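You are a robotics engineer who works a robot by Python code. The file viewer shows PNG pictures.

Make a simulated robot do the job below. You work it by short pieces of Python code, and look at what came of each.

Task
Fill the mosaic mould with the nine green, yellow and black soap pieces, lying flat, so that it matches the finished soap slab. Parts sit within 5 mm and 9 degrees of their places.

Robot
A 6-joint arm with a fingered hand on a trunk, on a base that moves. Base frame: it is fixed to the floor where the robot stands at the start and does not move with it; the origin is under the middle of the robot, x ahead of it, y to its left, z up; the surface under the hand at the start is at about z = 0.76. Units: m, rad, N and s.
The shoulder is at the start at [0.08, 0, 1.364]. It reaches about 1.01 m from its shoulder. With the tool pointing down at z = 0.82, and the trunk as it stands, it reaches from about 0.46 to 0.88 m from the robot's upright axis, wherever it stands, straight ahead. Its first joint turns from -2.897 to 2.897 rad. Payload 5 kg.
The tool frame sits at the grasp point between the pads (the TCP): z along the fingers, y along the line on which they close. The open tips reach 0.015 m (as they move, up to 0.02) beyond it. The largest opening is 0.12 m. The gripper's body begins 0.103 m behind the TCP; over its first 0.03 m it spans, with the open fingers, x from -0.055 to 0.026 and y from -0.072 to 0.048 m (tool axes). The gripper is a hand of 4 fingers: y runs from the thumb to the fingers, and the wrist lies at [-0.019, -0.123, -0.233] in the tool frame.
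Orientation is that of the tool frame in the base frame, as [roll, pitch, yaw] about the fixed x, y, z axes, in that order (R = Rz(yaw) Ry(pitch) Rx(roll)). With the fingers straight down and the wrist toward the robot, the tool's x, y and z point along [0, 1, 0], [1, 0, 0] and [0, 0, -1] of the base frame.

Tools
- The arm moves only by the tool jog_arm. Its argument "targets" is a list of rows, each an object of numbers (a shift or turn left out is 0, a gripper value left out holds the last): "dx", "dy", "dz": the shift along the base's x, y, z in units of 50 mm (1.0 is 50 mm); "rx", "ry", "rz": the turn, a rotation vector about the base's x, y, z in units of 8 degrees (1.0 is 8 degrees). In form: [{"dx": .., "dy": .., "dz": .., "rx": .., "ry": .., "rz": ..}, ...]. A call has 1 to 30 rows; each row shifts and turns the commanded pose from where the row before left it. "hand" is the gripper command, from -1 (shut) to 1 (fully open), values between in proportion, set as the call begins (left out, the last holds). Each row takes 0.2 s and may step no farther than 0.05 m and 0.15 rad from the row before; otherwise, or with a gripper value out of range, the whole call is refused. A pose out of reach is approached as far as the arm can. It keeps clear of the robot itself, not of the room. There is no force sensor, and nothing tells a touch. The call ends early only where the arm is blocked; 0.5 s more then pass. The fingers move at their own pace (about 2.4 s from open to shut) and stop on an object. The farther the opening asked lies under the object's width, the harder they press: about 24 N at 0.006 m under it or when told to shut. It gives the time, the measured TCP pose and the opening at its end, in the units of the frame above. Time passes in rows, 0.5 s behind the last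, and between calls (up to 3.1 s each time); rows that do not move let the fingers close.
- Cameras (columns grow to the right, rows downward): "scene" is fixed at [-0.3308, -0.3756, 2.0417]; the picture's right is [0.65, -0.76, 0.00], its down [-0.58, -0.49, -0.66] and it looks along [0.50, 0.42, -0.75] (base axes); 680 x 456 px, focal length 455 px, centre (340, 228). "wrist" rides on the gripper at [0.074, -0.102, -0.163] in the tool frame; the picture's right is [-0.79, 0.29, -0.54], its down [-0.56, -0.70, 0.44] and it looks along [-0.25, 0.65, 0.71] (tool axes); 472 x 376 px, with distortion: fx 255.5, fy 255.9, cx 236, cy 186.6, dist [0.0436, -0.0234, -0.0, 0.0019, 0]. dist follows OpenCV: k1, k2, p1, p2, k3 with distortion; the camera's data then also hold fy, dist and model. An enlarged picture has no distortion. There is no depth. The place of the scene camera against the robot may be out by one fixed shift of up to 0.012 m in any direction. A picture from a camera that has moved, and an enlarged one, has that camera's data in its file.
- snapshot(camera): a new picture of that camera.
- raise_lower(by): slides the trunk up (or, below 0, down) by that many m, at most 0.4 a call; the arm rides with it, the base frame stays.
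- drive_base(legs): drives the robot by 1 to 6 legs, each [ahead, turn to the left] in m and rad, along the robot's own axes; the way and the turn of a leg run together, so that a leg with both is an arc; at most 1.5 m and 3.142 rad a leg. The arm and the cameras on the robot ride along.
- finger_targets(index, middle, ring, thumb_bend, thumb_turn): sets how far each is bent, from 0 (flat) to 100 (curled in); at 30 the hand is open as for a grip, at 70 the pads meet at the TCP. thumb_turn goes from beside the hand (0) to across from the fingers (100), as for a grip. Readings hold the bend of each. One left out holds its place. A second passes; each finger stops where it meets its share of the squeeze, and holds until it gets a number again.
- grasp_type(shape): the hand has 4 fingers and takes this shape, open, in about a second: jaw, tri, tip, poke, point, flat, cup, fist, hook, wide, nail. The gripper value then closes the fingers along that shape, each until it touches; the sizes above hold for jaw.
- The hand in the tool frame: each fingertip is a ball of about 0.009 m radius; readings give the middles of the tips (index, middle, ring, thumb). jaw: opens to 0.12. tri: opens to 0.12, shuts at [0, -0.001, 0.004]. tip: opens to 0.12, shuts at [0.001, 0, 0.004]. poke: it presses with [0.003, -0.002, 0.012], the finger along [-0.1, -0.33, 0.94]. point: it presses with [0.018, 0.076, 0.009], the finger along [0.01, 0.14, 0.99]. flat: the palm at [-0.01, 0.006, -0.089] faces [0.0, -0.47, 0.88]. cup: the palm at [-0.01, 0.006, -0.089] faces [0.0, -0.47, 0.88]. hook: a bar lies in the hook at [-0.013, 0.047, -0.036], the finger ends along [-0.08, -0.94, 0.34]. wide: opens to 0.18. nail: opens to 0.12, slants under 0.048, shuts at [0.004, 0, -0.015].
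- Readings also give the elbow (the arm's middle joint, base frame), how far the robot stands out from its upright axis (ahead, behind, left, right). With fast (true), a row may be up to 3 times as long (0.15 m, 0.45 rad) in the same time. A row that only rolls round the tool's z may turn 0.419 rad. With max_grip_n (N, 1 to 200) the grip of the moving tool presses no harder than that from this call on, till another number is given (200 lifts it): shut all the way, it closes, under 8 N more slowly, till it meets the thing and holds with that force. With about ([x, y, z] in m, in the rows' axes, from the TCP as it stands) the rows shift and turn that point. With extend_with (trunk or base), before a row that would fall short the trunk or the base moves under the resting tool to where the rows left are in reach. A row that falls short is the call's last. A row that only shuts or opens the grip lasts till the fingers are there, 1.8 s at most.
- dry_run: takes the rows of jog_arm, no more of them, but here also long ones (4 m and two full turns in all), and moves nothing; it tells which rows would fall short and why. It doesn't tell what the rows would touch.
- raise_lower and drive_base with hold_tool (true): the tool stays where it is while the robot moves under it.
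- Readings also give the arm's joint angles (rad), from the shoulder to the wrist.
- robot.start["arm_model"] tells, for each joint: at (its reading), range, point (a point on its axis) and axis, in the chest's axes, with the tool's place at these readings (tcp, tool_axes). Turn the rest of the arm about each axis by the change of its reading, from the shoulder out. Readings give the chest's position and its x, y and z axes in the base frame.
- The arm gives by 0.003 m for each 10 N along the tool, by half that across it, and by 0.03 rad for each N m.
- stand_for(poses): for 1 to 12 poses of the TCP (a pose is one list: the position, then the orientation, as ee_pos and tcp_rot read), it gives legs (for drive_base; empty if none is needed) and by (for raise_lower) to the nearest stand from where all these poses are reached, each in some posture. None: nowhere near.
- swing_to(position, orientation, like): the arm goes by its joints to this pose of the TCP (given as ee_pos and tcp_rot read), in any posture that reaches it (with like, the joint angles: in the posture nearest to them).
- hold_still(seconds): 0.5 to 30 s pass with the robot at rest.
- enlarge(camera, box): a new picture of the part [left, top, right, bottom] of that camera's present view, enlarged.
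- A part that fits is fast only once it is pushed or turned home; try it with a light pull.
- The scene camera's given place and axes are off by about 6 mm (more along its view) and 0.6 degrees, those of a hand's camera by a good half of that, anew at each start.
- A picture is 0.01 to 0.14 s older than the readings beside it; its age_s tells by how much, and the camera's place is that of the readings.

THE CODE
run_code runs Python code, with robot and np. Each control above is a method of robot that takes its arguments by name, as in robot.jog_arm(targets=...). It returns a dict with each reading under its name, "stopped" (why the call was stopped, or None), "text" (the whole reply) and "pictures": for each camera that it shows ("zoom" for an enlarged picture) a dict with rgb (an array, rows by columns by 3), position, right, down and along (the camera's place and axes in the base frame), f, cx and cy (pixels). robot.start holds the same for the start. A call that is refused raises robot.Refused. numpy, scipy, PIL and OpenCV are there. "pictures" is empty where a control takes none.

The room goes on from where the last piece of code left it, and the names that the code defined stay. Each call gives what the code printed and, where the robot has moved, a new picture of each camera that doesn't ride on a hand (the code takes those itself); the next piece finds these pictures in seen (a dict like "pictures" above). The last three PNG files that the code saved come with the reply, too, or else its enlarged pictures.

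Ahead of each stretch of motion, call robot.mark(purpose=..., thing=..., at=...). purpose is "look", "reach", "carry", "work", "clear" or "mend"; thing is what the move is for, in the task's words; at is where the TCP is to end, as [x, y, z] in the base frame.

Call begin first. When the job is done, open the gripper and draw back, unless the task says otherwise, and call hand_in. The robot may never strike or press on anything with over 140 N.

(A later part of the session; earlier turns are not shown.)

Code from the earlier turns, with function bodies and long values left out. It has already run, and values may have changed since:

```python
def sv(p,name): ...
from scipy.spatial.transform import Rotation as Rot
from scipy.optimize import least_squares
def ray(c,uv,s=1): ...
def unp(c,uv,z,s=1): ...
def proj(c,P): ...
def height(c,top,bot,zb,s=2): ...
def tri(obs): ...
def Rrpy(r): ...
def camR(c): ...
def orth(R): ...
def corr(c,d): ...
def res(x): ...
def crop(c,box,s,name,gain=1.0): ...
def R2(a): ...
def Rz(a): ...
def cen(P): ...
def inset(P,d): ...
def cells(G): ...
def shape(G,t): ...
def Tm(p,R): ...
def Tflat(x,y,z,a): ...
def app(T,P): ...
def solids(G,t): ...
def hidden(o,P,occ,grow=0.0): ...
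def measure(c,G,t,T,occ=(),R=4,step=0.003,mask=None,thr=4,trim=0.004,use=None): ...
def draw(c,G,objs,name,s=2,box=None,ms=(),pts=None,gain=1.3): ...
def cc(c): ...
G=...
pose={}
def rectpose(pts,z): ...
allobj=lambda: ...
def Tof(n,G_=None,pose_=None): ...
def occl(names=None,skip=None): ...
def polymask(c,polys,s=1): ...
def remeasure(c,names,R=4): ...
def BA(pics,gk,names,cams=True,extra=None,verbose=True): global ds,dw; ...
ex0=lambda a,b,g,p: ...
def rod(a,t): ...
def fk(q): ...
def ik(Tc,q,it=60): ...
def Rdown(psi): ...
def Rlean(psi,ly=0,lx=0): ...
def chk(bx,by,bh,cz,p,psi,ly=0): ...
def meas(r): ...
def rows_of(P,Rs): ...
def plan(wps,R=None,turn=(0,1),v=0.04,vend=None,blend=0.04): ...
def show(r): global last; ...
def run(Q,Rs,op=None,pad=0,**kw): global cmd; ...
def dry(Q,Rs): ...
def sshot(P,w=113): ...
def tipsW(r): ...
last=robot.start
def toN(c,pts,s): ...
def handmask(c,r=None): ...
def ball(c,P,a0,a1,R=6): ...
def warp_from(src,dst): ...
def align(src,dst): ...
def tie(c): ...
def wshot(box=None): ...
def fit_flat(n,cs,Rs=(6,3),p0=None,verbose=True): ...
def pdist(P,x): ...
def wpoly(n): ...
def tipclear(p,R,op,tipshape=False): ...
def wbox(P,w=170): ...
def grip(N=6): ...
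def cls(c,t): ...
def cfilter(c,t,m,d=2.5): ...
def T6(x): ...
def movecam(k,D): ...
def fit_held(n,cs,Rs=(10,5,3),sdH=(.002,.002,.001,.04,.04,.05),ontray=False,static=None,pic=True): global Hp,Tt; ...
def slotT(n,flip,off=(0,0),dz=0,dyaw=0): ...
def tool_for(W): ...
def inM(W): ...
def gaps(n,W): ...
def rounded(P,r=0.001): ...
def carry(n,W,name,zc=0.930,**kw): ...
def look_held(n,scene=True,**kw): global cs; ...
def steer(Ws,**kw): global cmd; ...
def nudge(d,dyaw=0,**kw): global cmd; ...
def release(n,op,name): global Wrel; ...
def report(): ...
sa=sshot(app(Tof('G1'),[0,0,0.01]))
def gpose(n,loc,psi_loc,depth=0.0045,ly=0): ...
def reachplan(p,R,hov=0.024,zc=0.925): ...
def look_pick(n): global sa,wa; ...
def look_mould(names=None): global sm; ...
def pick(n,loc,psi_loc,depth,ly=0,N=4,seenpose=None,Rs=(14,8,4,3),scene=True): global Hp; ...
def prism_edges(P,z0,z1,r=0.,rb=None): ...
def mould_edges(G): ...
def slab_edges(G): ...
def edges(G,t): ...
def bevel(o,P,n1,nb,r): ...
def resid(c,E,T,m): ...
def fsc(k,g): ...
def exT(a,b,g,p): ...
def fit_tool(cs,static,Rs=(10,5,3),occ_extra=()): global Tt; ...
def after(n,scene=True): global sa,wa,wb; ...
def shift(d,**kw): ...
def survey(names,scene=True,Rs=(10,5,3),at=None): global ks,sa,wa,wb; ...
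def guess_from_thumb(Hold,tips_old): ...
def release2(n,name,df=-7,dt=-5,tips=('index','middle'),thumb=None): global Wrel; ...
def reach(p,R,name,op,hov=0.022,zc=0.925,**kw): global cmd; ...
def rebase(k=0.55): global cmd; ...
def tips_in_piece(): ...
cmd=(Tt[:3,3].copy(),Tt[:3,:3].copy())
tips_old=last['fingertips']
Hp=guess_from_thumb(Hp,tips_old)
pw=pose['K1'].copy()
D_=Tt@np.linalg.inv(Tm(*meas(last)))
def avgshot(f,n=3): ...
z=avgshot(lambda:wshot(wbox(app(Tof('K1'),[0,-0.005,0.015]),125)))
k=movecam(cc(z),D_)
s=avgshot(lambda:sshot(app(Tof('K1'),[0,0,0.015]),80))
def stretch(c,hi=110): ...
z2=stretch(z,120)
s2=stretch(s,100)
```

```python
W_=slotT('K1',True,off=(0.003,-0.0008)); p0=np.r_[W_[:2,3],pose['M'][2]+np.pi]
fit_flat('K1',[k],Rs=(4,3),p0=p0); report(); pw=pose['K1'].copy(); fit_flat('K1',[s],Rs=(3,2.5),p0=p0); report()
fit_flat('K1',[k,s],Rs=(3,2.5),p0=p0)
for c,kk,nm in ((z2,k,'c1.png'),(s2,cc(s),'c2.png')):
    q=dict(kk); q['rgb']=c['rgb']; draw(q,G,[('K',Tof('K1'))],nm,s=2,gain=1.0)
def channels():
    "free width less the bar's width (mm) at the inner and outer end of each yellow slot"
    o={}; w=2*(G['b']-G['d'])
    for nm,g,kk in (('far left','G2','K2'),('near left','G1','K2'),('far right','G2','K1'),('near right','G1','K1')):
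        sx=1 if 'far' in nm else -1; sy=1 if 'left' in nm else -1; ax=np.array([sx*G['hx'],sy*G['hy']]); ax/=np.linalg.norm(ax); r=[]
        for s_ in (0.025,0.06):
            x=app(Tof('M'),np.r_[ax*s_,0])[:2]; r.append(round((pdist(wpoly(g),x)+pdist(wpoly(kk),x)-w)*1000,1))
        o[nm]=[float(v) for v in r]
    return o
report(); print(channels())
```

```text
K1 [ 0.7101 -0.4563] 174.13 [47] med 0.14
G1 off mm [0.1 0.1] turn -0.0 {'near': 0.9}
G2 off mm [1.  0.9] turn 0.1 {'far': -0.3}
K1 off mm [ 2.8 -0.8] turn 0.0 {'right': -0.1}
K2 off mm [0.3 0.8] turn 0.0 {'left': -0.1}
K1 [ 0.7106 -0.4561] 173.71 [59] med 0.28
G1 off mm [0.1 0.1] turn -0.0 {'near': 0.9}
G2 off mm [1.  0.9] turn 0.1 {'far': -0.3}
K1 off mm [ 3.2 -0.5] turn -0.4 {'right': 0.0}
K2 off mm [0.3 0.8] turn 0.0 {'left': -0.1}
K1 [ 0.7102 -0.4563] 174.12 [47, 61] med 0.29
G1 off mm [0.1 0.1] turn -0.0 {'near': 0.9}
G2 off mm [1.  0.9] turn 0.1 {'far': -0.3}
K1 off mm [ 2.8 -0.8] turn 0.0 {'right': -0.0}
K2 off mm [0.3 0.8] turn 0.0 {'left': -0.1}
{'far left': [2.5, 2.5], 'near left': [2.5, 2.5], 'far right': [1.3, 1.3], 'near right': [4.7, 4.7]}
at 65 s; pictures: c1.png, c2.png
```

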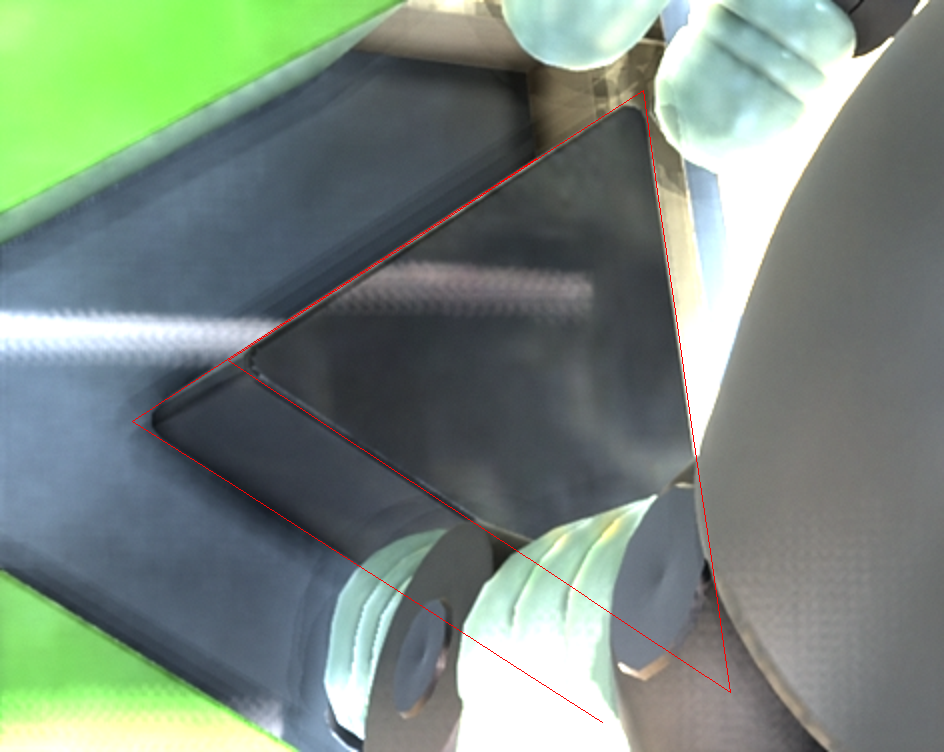

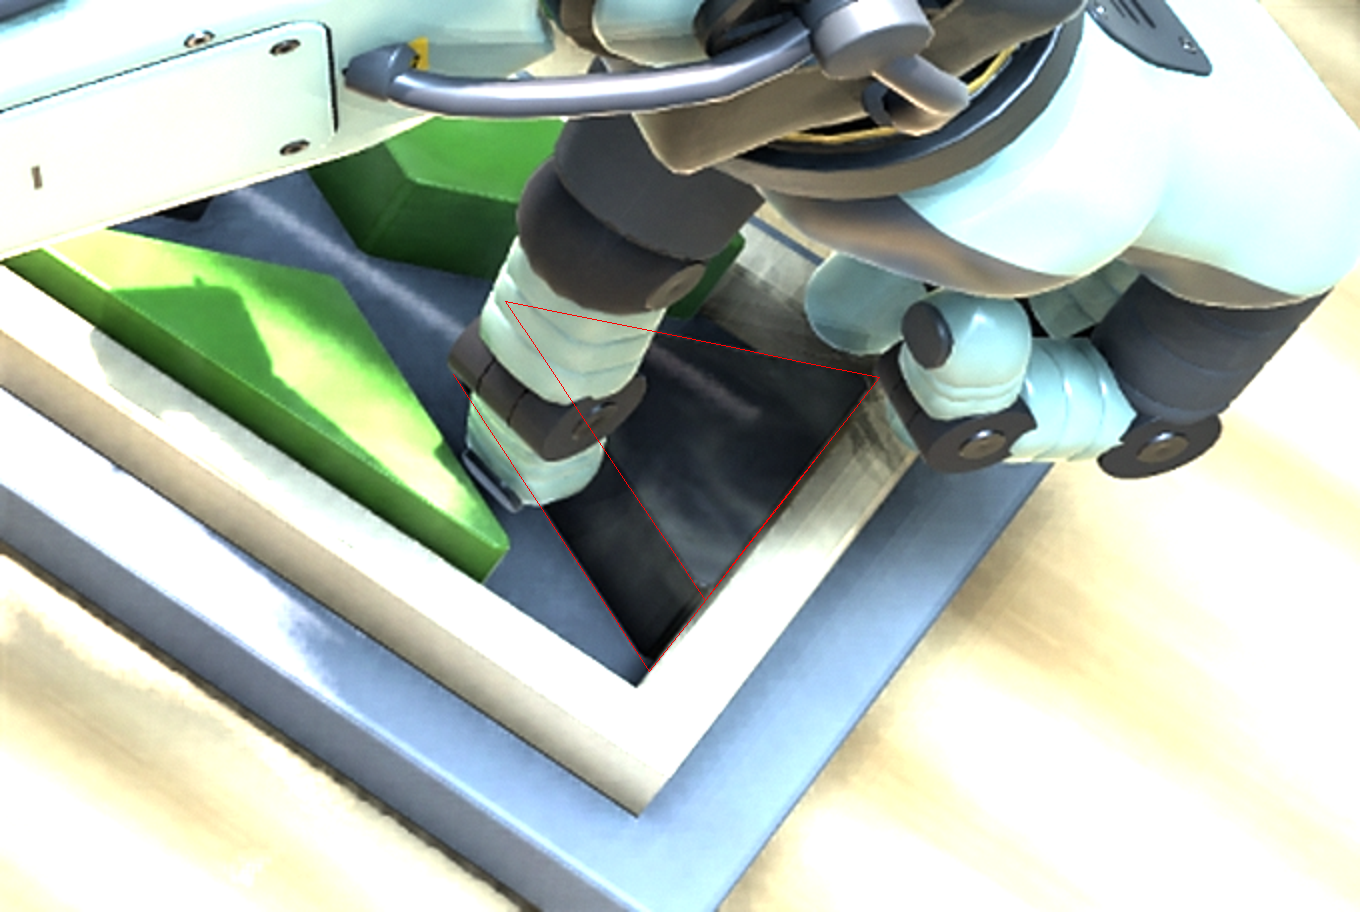

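```python
robot.mark(purpose='mend',thing='black soap piece',at=(cmd[0]+[-0.002,0,0]).tolist())
grip(1.8); shift([(-2.0,0.1,0)],pad=1)
def closeK(n,x0,y0):
    global k
    survey([],scene=False,at=app(Tof(n),[0,0,0.015])); D_=Tt@np.linalg.inv(Tm(*meas(last)))
    z=avgshot(lambda:wshot(wbox(app(Tof(n),[0,-0.005,0.015]),125))); k=movecam(cc(z),D_); s=avgshot(lambda:sshot(app(Tof(n),[0,0,0.015]),80))
    W_=slotT(n,True,off=(x0,y0)); fit_flat(n,[k,s],Rs=(7,4,3),p0=np.r_[W_[:2,3],pose['M'][2]+np.pi])
    for c,kk,nm in ((stretch(z,120),k,'c1.png'),(stretch(s,100),cc(s),'c2.png')):
        q=dict(kk); q['rgb']=c['rgb']; draw(q,G,[('K',Tof(n))],nm,s=2,gain=1.0)
    report(); print(channels())
closeK('K1',-0.0005,-0.0005)
```

```text
t 66.2 stopped None pos [ 0.7158 -0.4565  0.8979] err mm [-0.1  1.   0.3] rot err [ 0.    -0.001  0.005] open 0.0361 bend [60.0, 60.0, 95.0, 55.0, 100.0] 
 tips [[11.8, 23.7, 4.8], [-10.8, 23.7, 4.7], [-33.5, -8.3, -65.2], [0.1, -32.7, 2.5]] q [0.606, 0.487, 0.0, 1.525, 0.075, -1.368, -0.141] chest [0.1273, -0.0106, 1.3637]
t 67.1 stopped None pos [ 0.7131 -0.4578  0.9007] err mm [-0.9 -0.6  3.1] rot err [-0.001 -0.002  0.005] open 0.0235 bend [64.0, 66.0, 95.0, 55.0, 100.0] 
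 tips [[12.6, 14.3, 5.4], [-11.4, 14.5, 6.8], [-33.5, -8.3, -65.2], [-0.3, -36.5, 4.4]] q [0.609, 0.483, 0.0, 1.536, 0.077, -1.374, -0.145] chest [0.127, -0.0104, 1.3637]
tool [ 0.7132 -0.4578  0.9005] corr [ 0.1  0.1  0.2  0.2 -1.6 -0.1] 770 0.15
G1 off mm [0.1 0.1] turn -0.0 {'near': 0.9}
G2 off mm [1.  0.9] turn 0.1 {'far': -0.3}
K1 off mm [ 2.8 -0.8] turn 0.0 {'right': -0.0}
K2 off mm [0.3 0.8] turn 0.0 {'left': -0.1}
K1 [ 0.7061 -0.4563] 172.97 [9, 26] med 0.67
G1 off mm [0.1 0.1] turn -0.0 {'near': 0.9}
G2 off mm [1.  0.9] turn 0.1 {'far': -0.3}
K1 off mm [-1.2 -1.1] turn -1.1 {'right': -1.0}
K2 off mm [0.3 0.8] turn 0.0 {'left': -0.1}
{'far left': [2.5, 2.5], 'near left': [2.5, 2.5], 'far right': [4.4, 5.2], 'near right': [1.9, 1.2]}
at 67 s; pictures: scene, c1.png, c2.png
```

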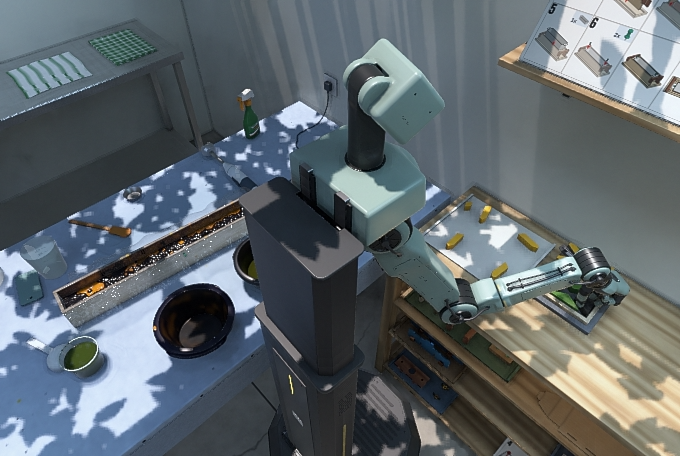

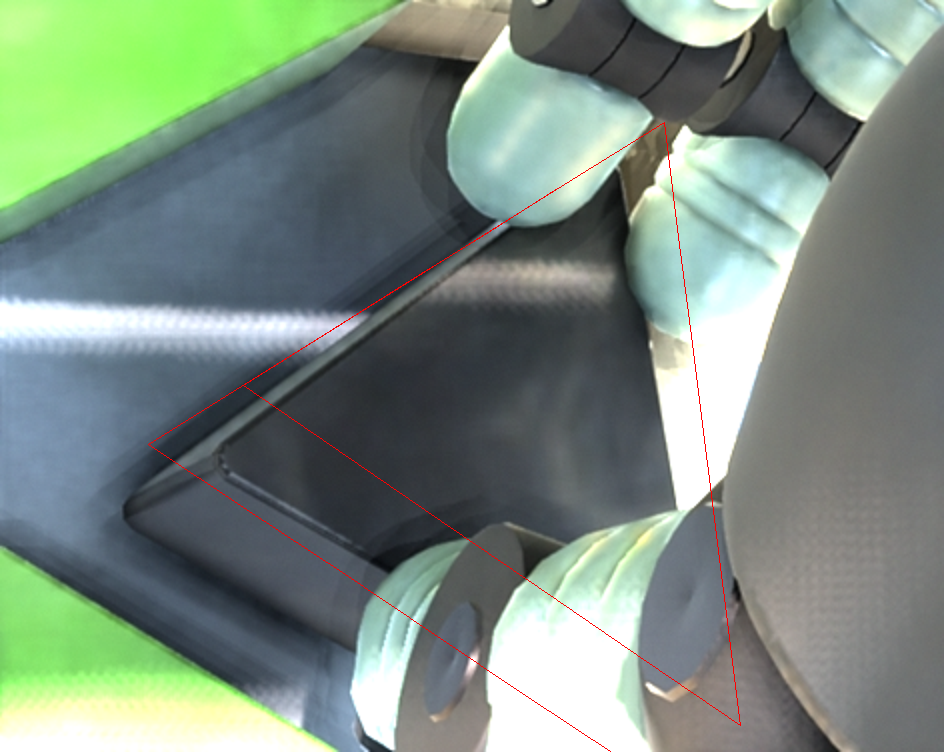

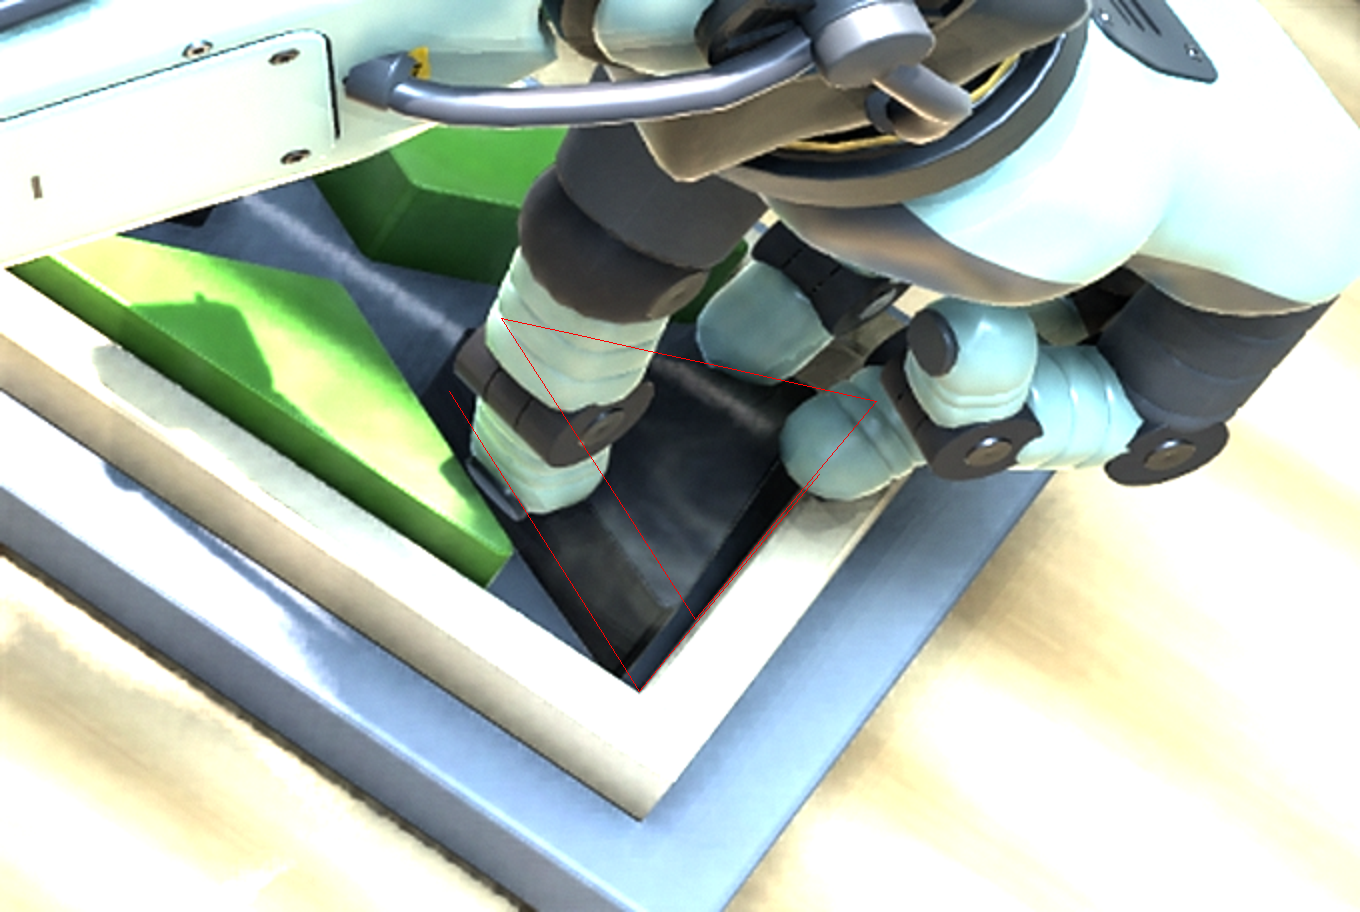

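```python
r=robot.jog_arm(targets=[dict(dx=0.)],hand=0.052/0.06-1); show(r)
W_=slotT('K1',True,off=(-0.005,0.003)); pose['K1']=np.r_[W_[:2,3],pose['M'][2]+np.pi+0.04]
def closeK(n,Rs=(7,4,3),p0=None):
    global k,s
    wa=wshot(wbox(app(Tof(n),[0,0,0.015]),230)); wb=wshot([0,60,330,323]); fit_tool([wa,wb],[m for m in pose if m!=n]); D_=Tt@np.linalg.inv(Tm(*meas(last)))
    z=avgshot(lambda:wshot(wbox(app(Tof(n),[0,-0.005,0.015]),125))); k=movecam(cc(z),D_); s=avgshot(lambda:sshot(app(Tof(n),[0,0,0.015]),80))
    fit_flat(n,[k,s],Rs=Rs,p0=p0)
    for c,kk,nm in ((stretch(z,120),k,'c1.png'),(stretch(s,100),cc(s),'c2.png')):
        q=dict(kk); q['rgb']=c['rgb']; draw(q,G,[('K',Tof(n))],nm,s=2,gain=1.0)
    report(); print(channels()); print((app(np.linalg.inv(Tof(n))@Tt,np.array(last['fingertips']))*1000).round(1)[[0,1,3]].tolist())
closeK('K1',Rs=(14,8,4,3))
```

```text
t 68.8 stopped None pos [ 0.7142 -0.4572  0.9018] err mm [0.2 0.  4.2] rot err [ 0.    -0.001  0.005] open 0.0634 bend [52.0, 52.0, 95.0, 45.0, 100.0] 
 tips [[11.4, 34.9, 5.5], [-11.2, 35.5, 5.0], [-33.5, -8.3, -65.2], [0.0, -43.7, 3.1]] q [0.609, 0.489, 0.0, 1.531, 0.077, -1.375, -0.143] chest [0.1277, -0.0109, 1.3637]
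tool [ 0.7147 -0.4591  0.9021] corr [-1.3  1.5 -0.2  0.7 -1.4  0.5] 727 0.15
K1 [ 0.7036 -0.4542] 177.02 [39, 41] med 0.41
G1 off mm [0.1 0.1] turn -0.0 {'near': 0.9}
G2 off mm [1.  0.9] turn 0.1 {'far': -0.3}
K1 off mm [-4.   0.6] turn 2.9 {'right': -0.2}
K2 off mm [0.3 0.8] turn 0.0 {'left': -0.1}
{'far left': [2.5, 2.5], 'near left': [2.5, 2.5], 'far right': [7.4, 5.6], 'near right': [-3.1, -1.4]}
[[-46.9, 13.3, 29.4], [-35.4, 32.8, 30.3], [25.7, -18.9, 32.0]]
at 70 s; pictures: scene, c1.png, c2.png
```

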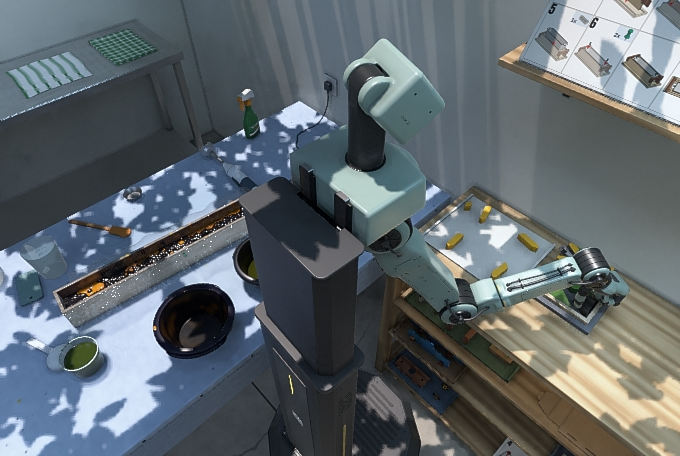

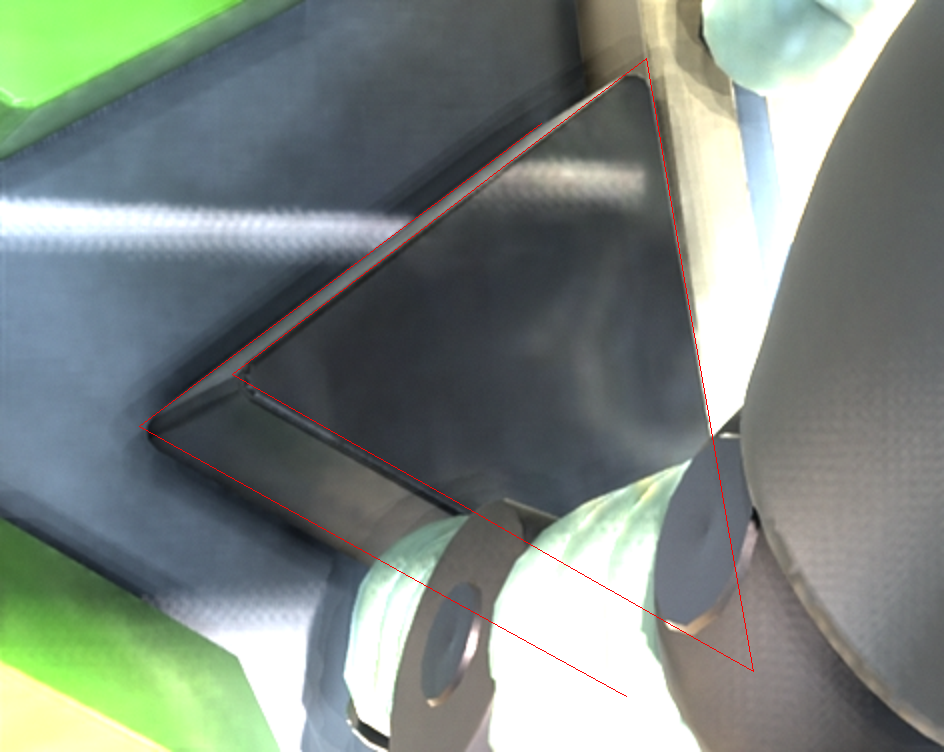

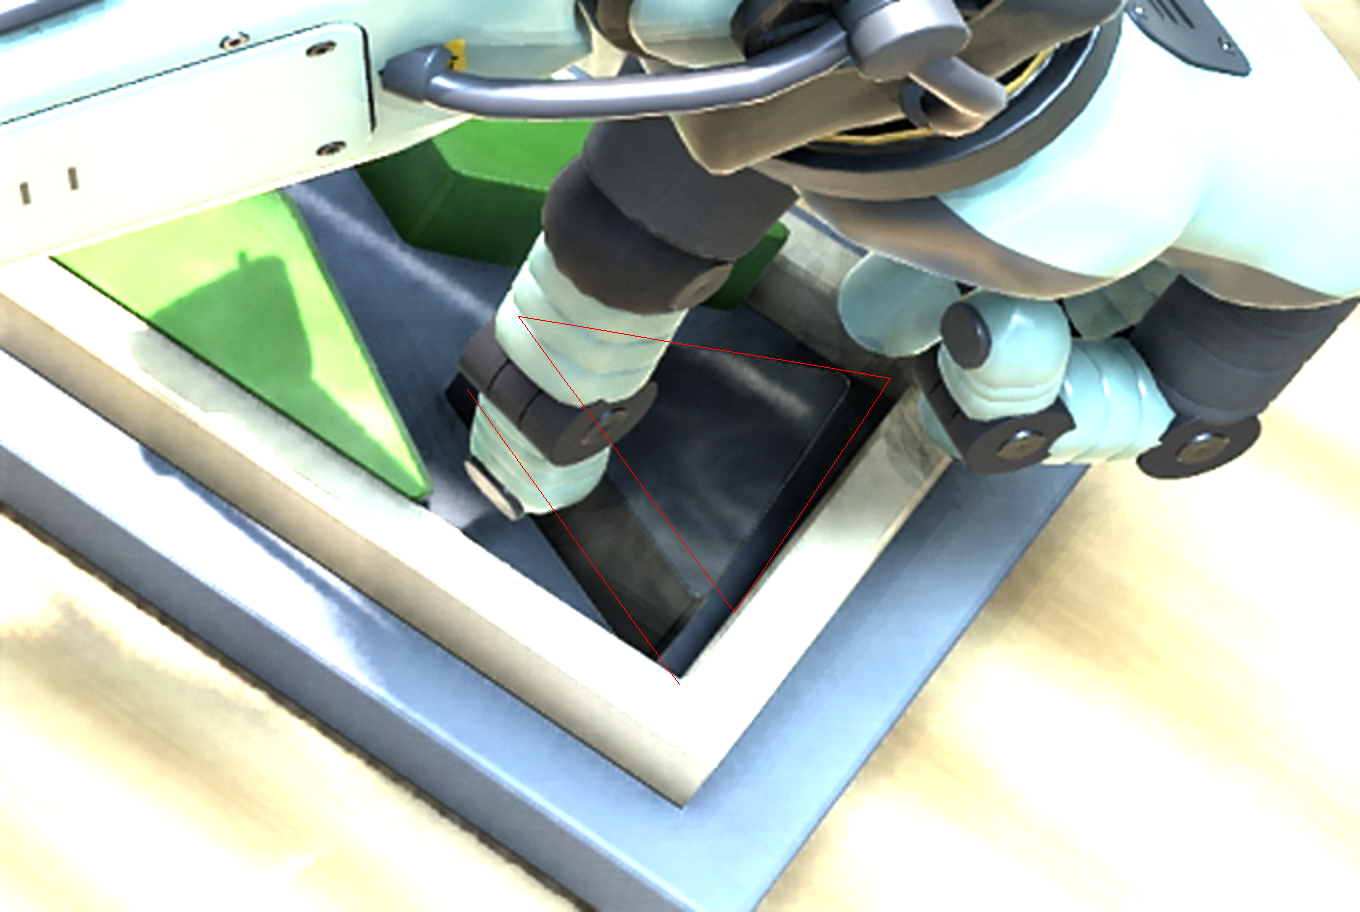

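```python
r=robot.snapshot(camera='wrist'); print(r['text'])
sa=sshot(app(Tof('M'),[0,-0.02,0.012])); crop(sa,(120,60,580,400),3,'c1.png',1.6)
wa=wshot([20,150,304,376]); crop(wa,(0,0,472,376),3,'c2.png',1.6)
draw(cc(sa),G,allobj(),'c3.png',s=3,box=(120,60,580,400),gain=1.6)
```

```text
taken
at 70 s; pictures: c1.png, c2.png, c3.png
```

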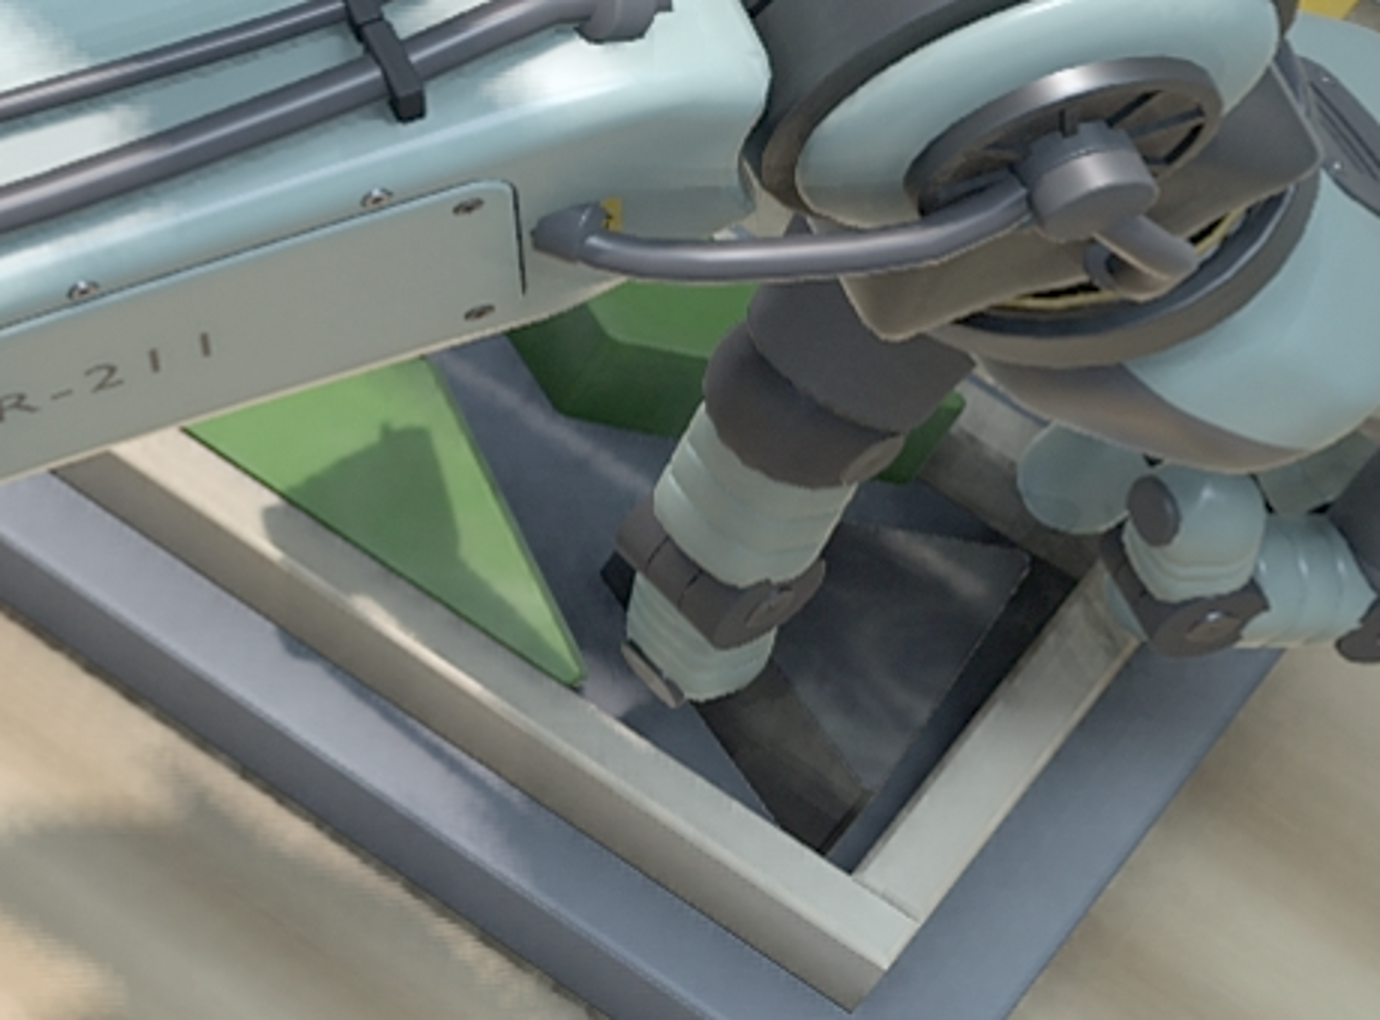

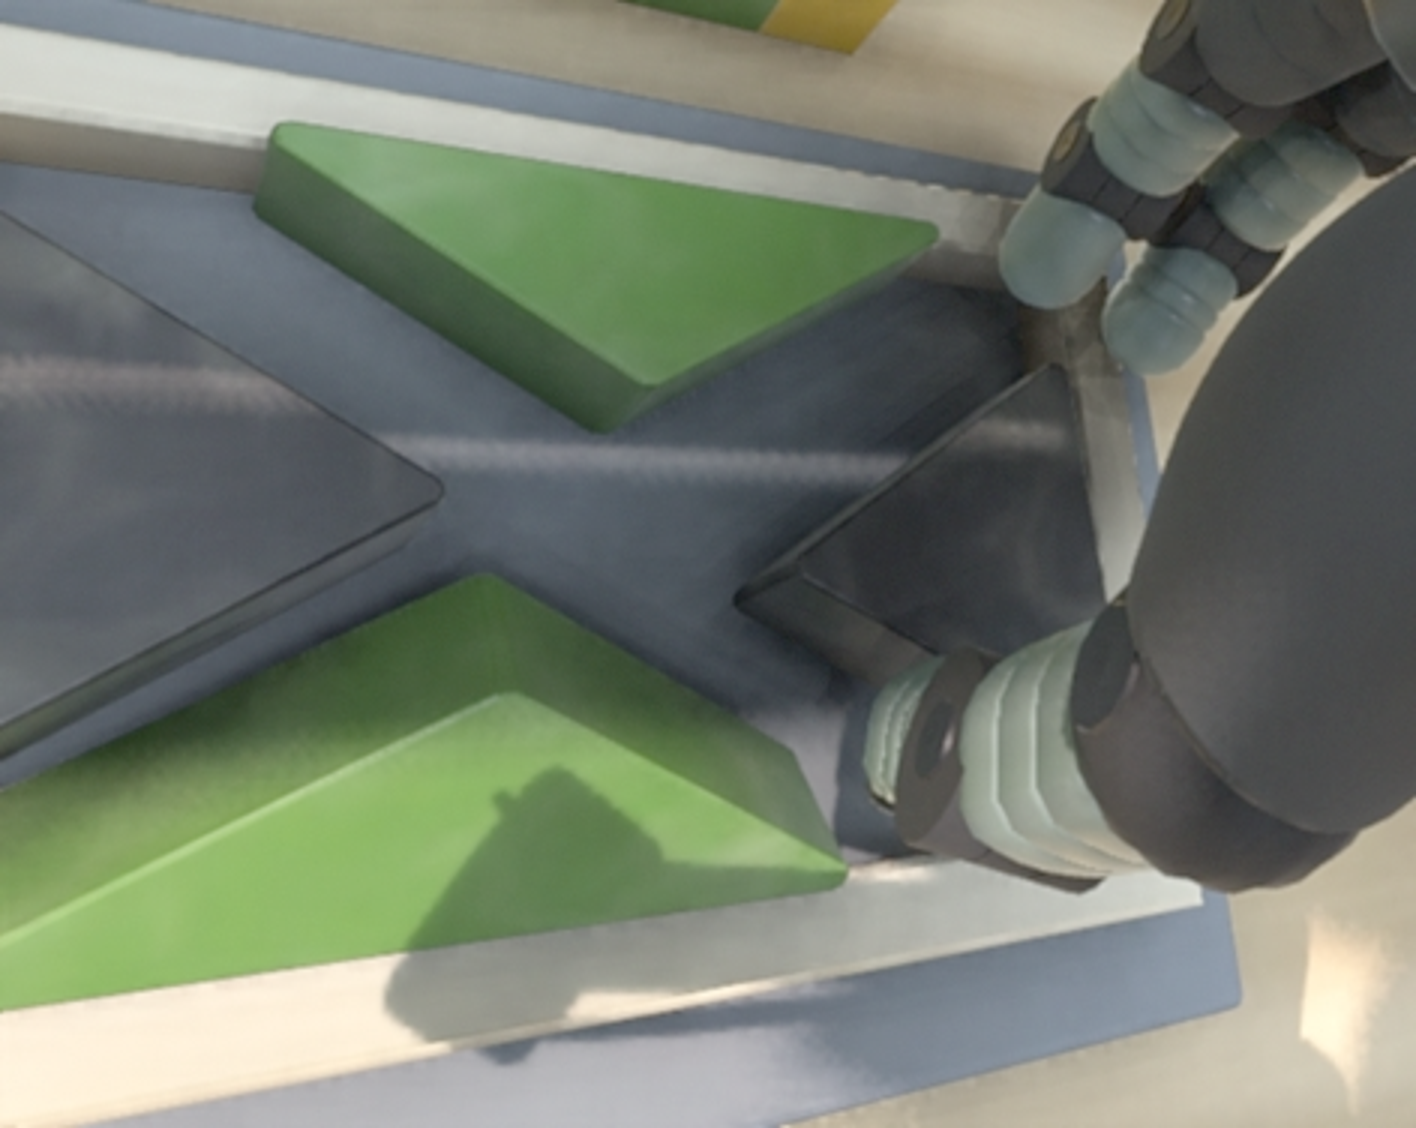

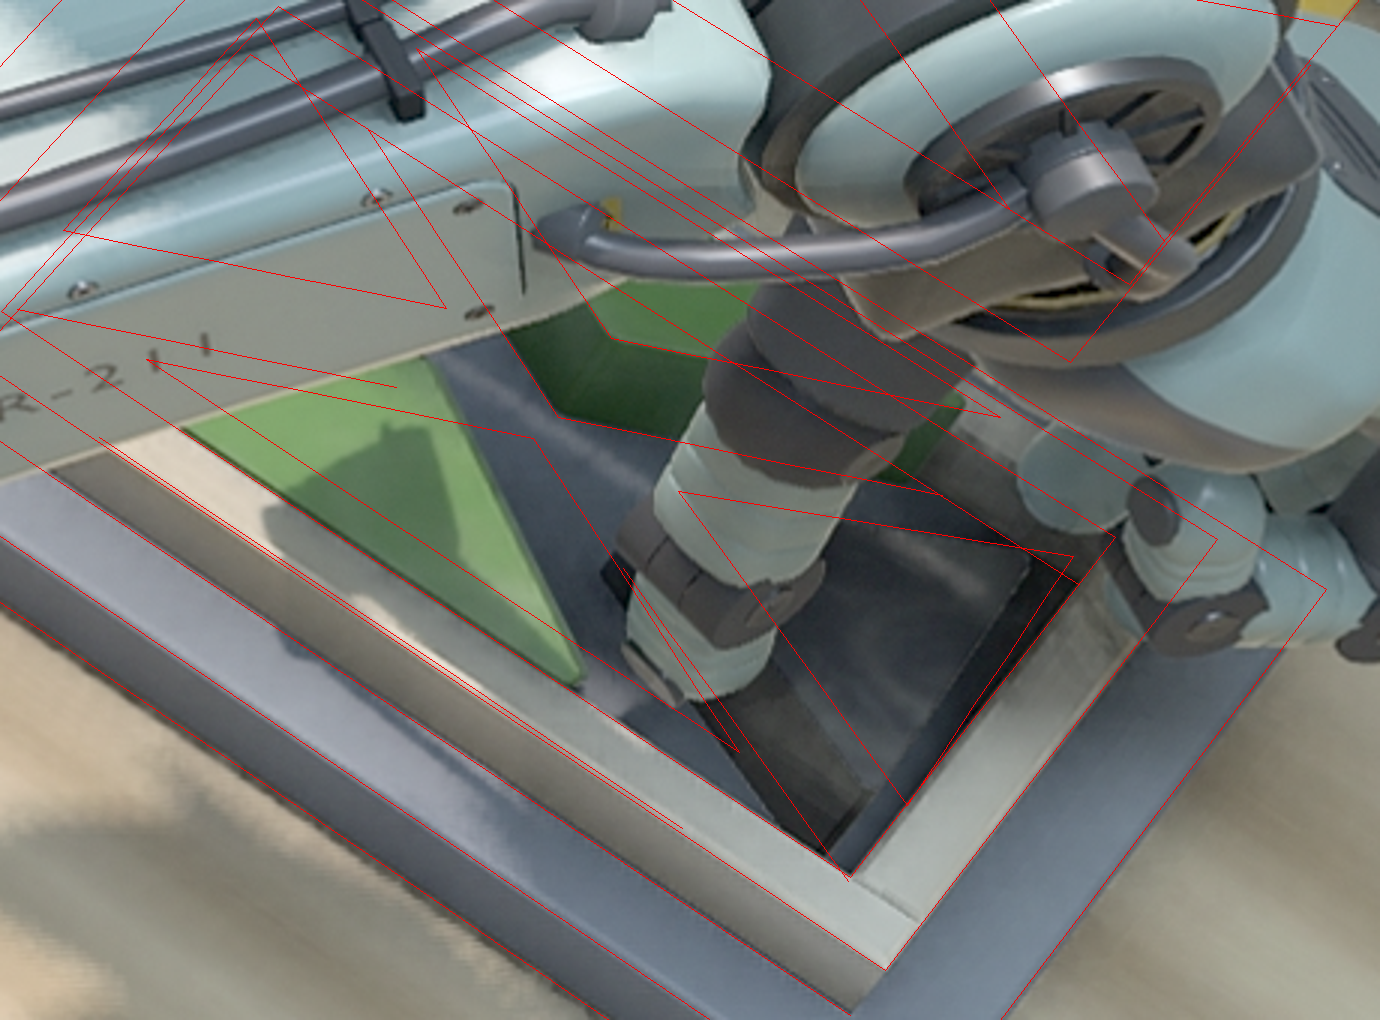

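```python
r=robot.hold_still(seconds=0.5); show(r)
wa=wshot([20,150,304,376]); wb=wshot([0,60,330,323]); wc=wshot([0,225,190,376]); sa=sshot(app(Tof('M'),[0,-0.02,0.012]))
keep={n:pose.pop(n) for n in ('G1','K1')}
fit_tool([wa,wb],['M','S','G2','K2']); D_=Tt@np.linalg.inv(Tm(*meas(last))); ka=movecam(cc(wa),D_); kc=movecam(cc(wc),D_); ks_=cc(sa)
crop(wa,(0,0,472,376),3,'c1.png',1.6); crop(wc,(0,0,472,376),2,'c2.png',1.6); crop(sa,(120,60,580,400),3,'c3.png',1.6)
```

```text
t 70.8 stopped None pos [ 0.7128 -0.4562  0.8992] err mm [-1.2  1.   1.6] rot err [ 0.    -0.001  0.005] open 0.0545 bend [52.0, 52.0, 95.0, 51.0, 100.0] 
 tips [[11.4, 34.9, 5.5], [-11.2, 35.5, 5.0], [-33.5, -8.3, -65.2], [0.2, -40.1, 3.9]] q [0.609, 0.482, 0.0, 1.534, 0.077, -1.374, -0.145] chest [0.1272, -0.0106, 1.3636]
tool [ 0.7125 -0.4572  0.8989] corr [-1.   0.3  0.3  1.2 -1.6  0.4] 875 0.16
at 71 s; pictures: scene, c1.png, c2.png, c3.png
```

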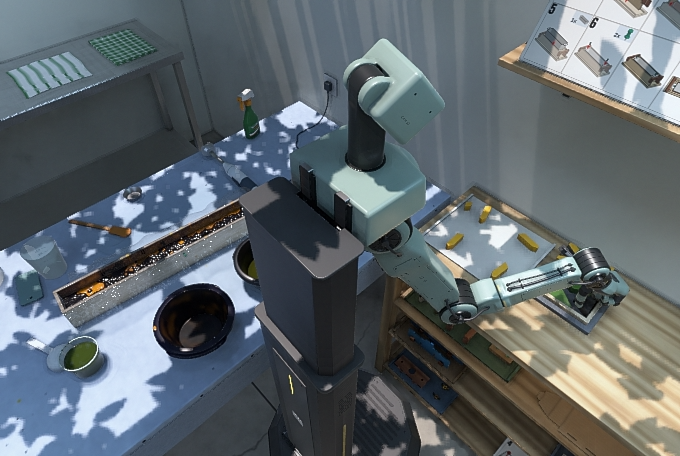

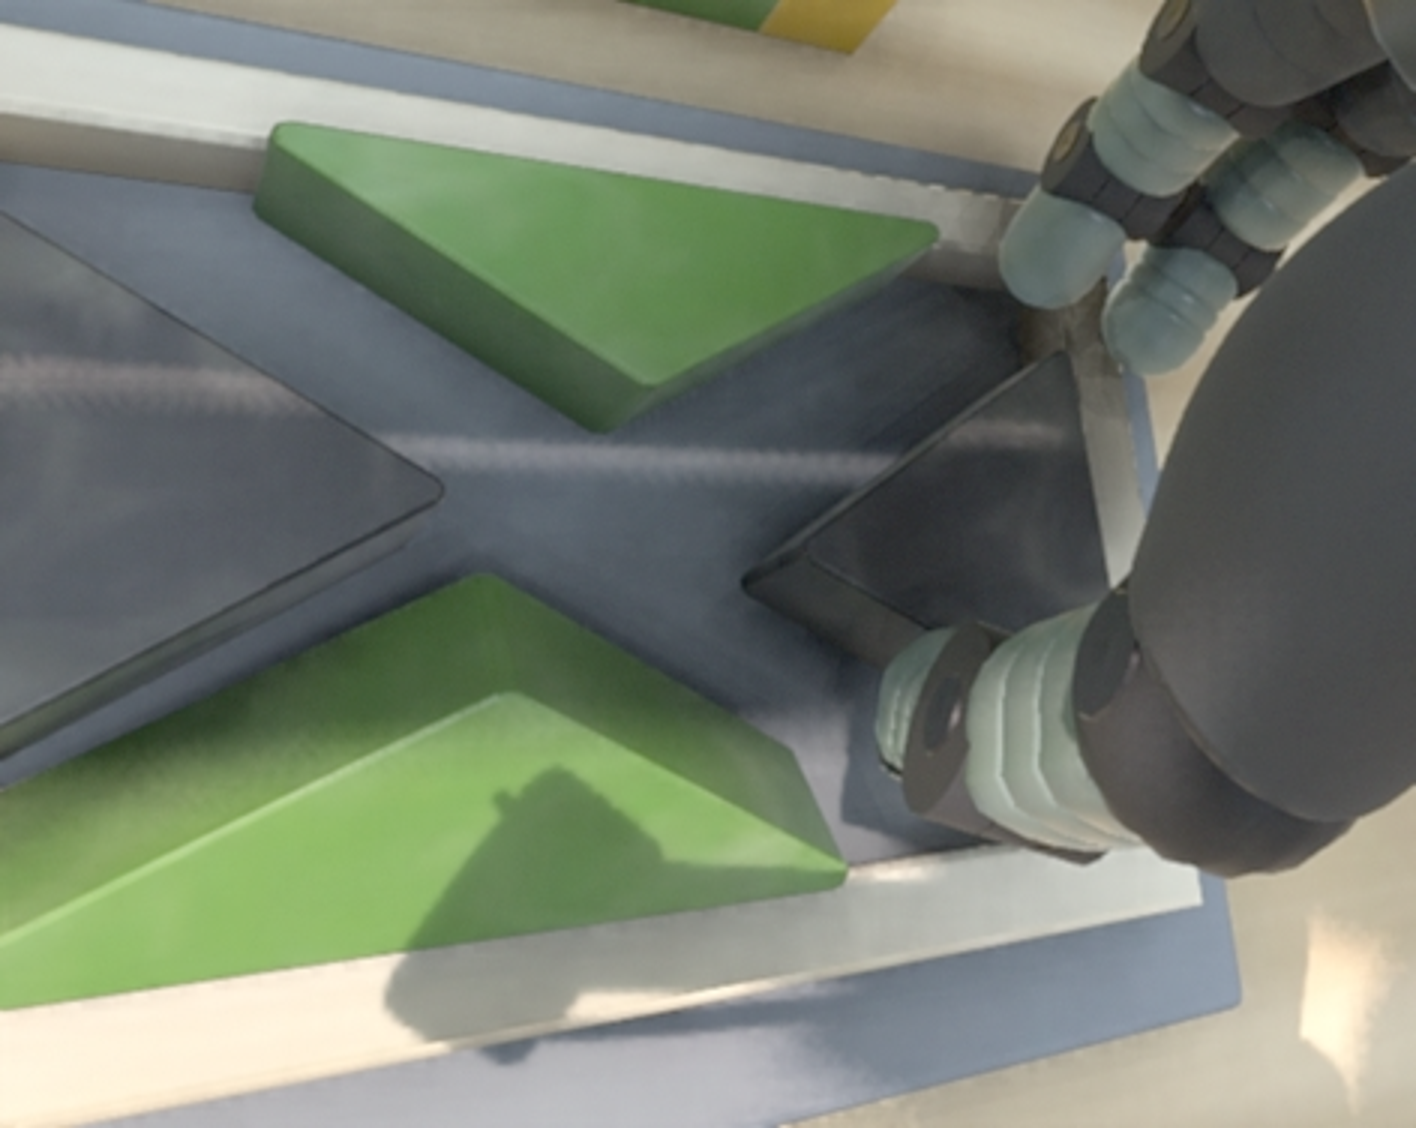

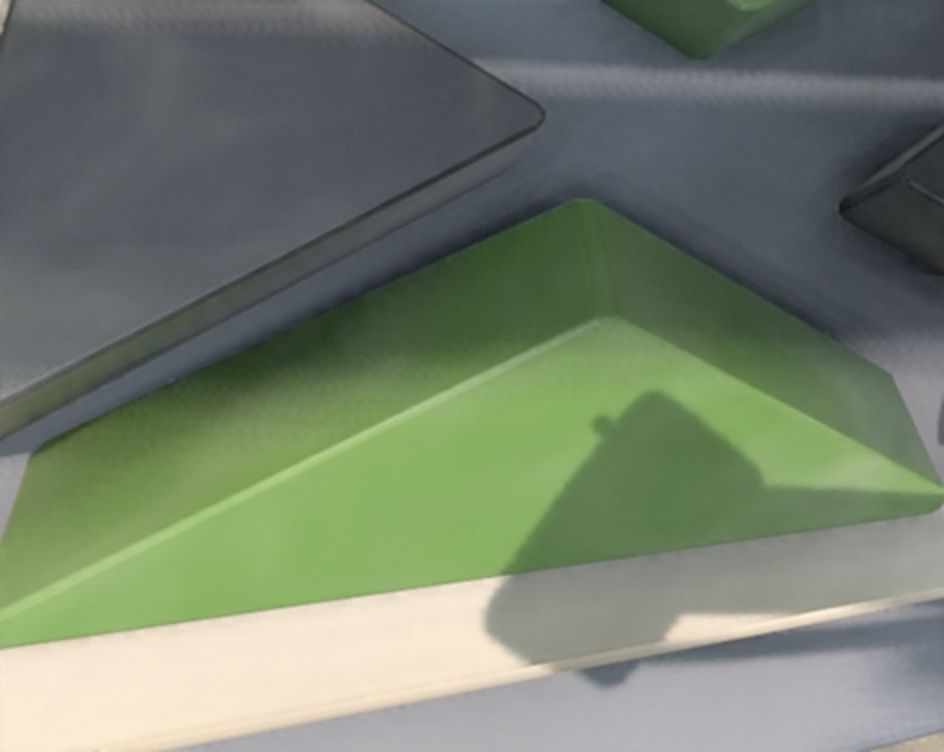

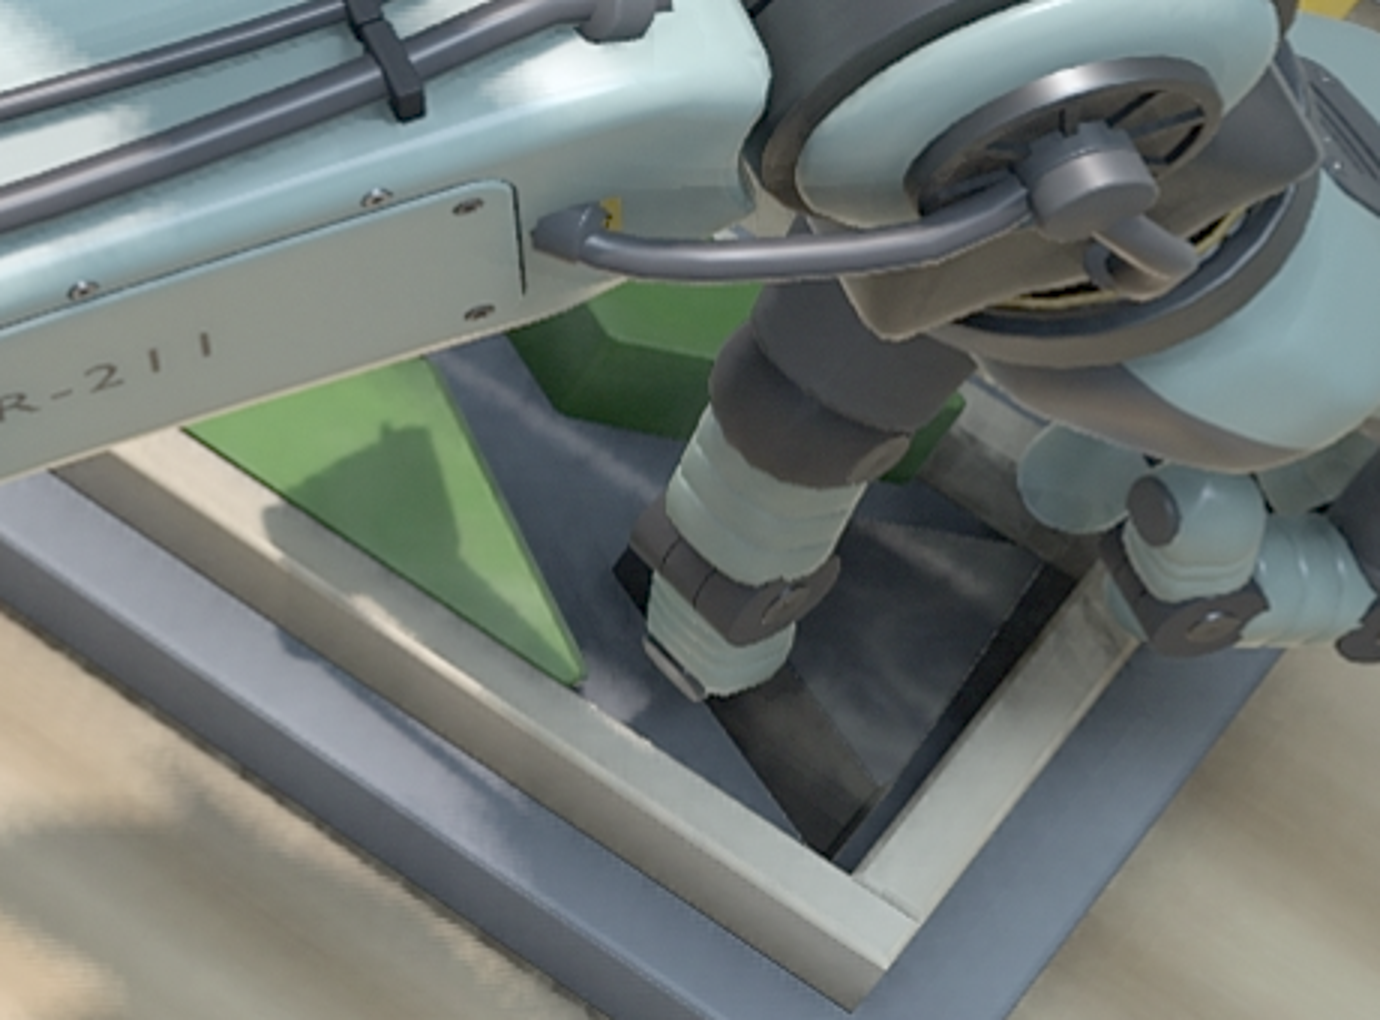

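```python
def fit6(t,T,ks,occ,Rs=(10,6,3)):
    E=edges(G,t)
    for R in Rs:
        ms=[cfilter(k['_raw'],t,measure(k,G,t,T,occ,R=R,mask=k['_raw'].get('mask'),step=0.002)) for k in ks]; T1=T
        r=least_squares(lambda x:np.concatenate([resid(k,E,T1@T6(x),m) for k,m in zip(ks,ms)]+[x/[.005,.005,.005,.2,.2,.2]]),np.zeros(6),loss='cauchy',f_scale=R/5,x_scale=[.001]*3+[.02]*3); T=T1@T6(r.x)
    X=inM(T); print('in mould',(X[:3,3]*1000).round(1),Rot.from_matrix(X[:3,:3]).as_euler('xyz',degrees=True).round(1),[len(m) for m in ms],np.median(np.abs(r.fun)).round(2)); return T,ms
Pg=shape(G,'G'); h=G['h']; cr=rounded(Pg,0.0013)
pts=[(ka,3,(508,692),np.r_[Pg[1]-[.0005,0],h]),(ka,3,(484,574),np.r_[Pg[1]-[.0005,0],0]),(ka,3,(847,877),np.r_[Pg[0]+[.0013,.0045],h]),(ka,3,(792,750),np.r_[Pg[0]+[.0013,.0045],0]),(kc,2,(33,453),np.r_[Pg[2]+[.0013,-.0045],0]),(ks_,3,(582+360,682+180),np.r_[Pg[0]+[.0013,.0045],h])]
Tg0=Tof('M')@Tm([-0.028,0.015,0.005],Rot.from_euler('y',-30,degrees=True).as_matrix())
r=least_squares(lambda x:np.concatenate([proj(k,app(Tg0@T6(x),P))[0]-np.array(uv)/s_ for k,s_,uv,P in pts]),np.zeros(6),x_scale=[.001]*3+[.02]*3); print(r.fun.round(1))
Tg,ms=fit6('G',Tg0@T6(r.x),[ka,kc,ks_],occl(),Rs=(6,3))
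print('corners in mould',(app(inM(Tg),np.r_[np.c_[Pg,np.zeros(3)],np.c_[Pg,np.full(3,h)]])*1000).round(1))
pose['K1']=np.r_[slotT('K1',True,off=(-0.003,0.004))[:2,3],pose['M'][2]+np.pi+0.02]
fit_flat('K1',[ka,ks_],Rs=(10,6,3)); X=inM(Tof('K1')); print(X[:2,3]*1000,np.degrees(np.arctan2(X[1,0],X[0,0])))
ob=allobj()+[('G',Tg)]; draw(ka,G,ob,'c1.png',s=3,ms=[ms[0]],gain=1.6); draw(ks_,G,ob,'c2.png',s=3,box=(120,60,580,400),gain=1.8)
print('tips',(app(np.linalg.inv(Tof('M'))@Tt,np.array(last['fingertips']))*1000).round(1))
```

```text
[-0.7  0.3 -0.2 -1.5  1.1 -1.   1.3  0.9 -0.6 -0.1 -0.6  2. ]
in mould [-24.9  19.7   8.2] [  0.1 -42.5  -0.7] [154, 165, 62] 0.19
corners in mould [[-33.2 -32.6   0.9]
 [ -9.   19.5  22.7]
 [-32.1  72.2   1.1]
 [-49.1 -32.4  18.2]
 [-24.8  19.7  40. ]
 [-47.9  72.4  18.4]]
K1 [ 0.7023 -0.4513] 176.83 [47, 66] med 0.27
[ -5.4707 -53.7746] -177.28020740014583
tips [[ 41.2 -65.9  26.2]
 [ 30.7 -85.9  27.2]
 [-17.8 -82.8  97.8]
 [-29.7 -39.   28. ]]
at 71 s; pictures: c1.png, c2.png
```

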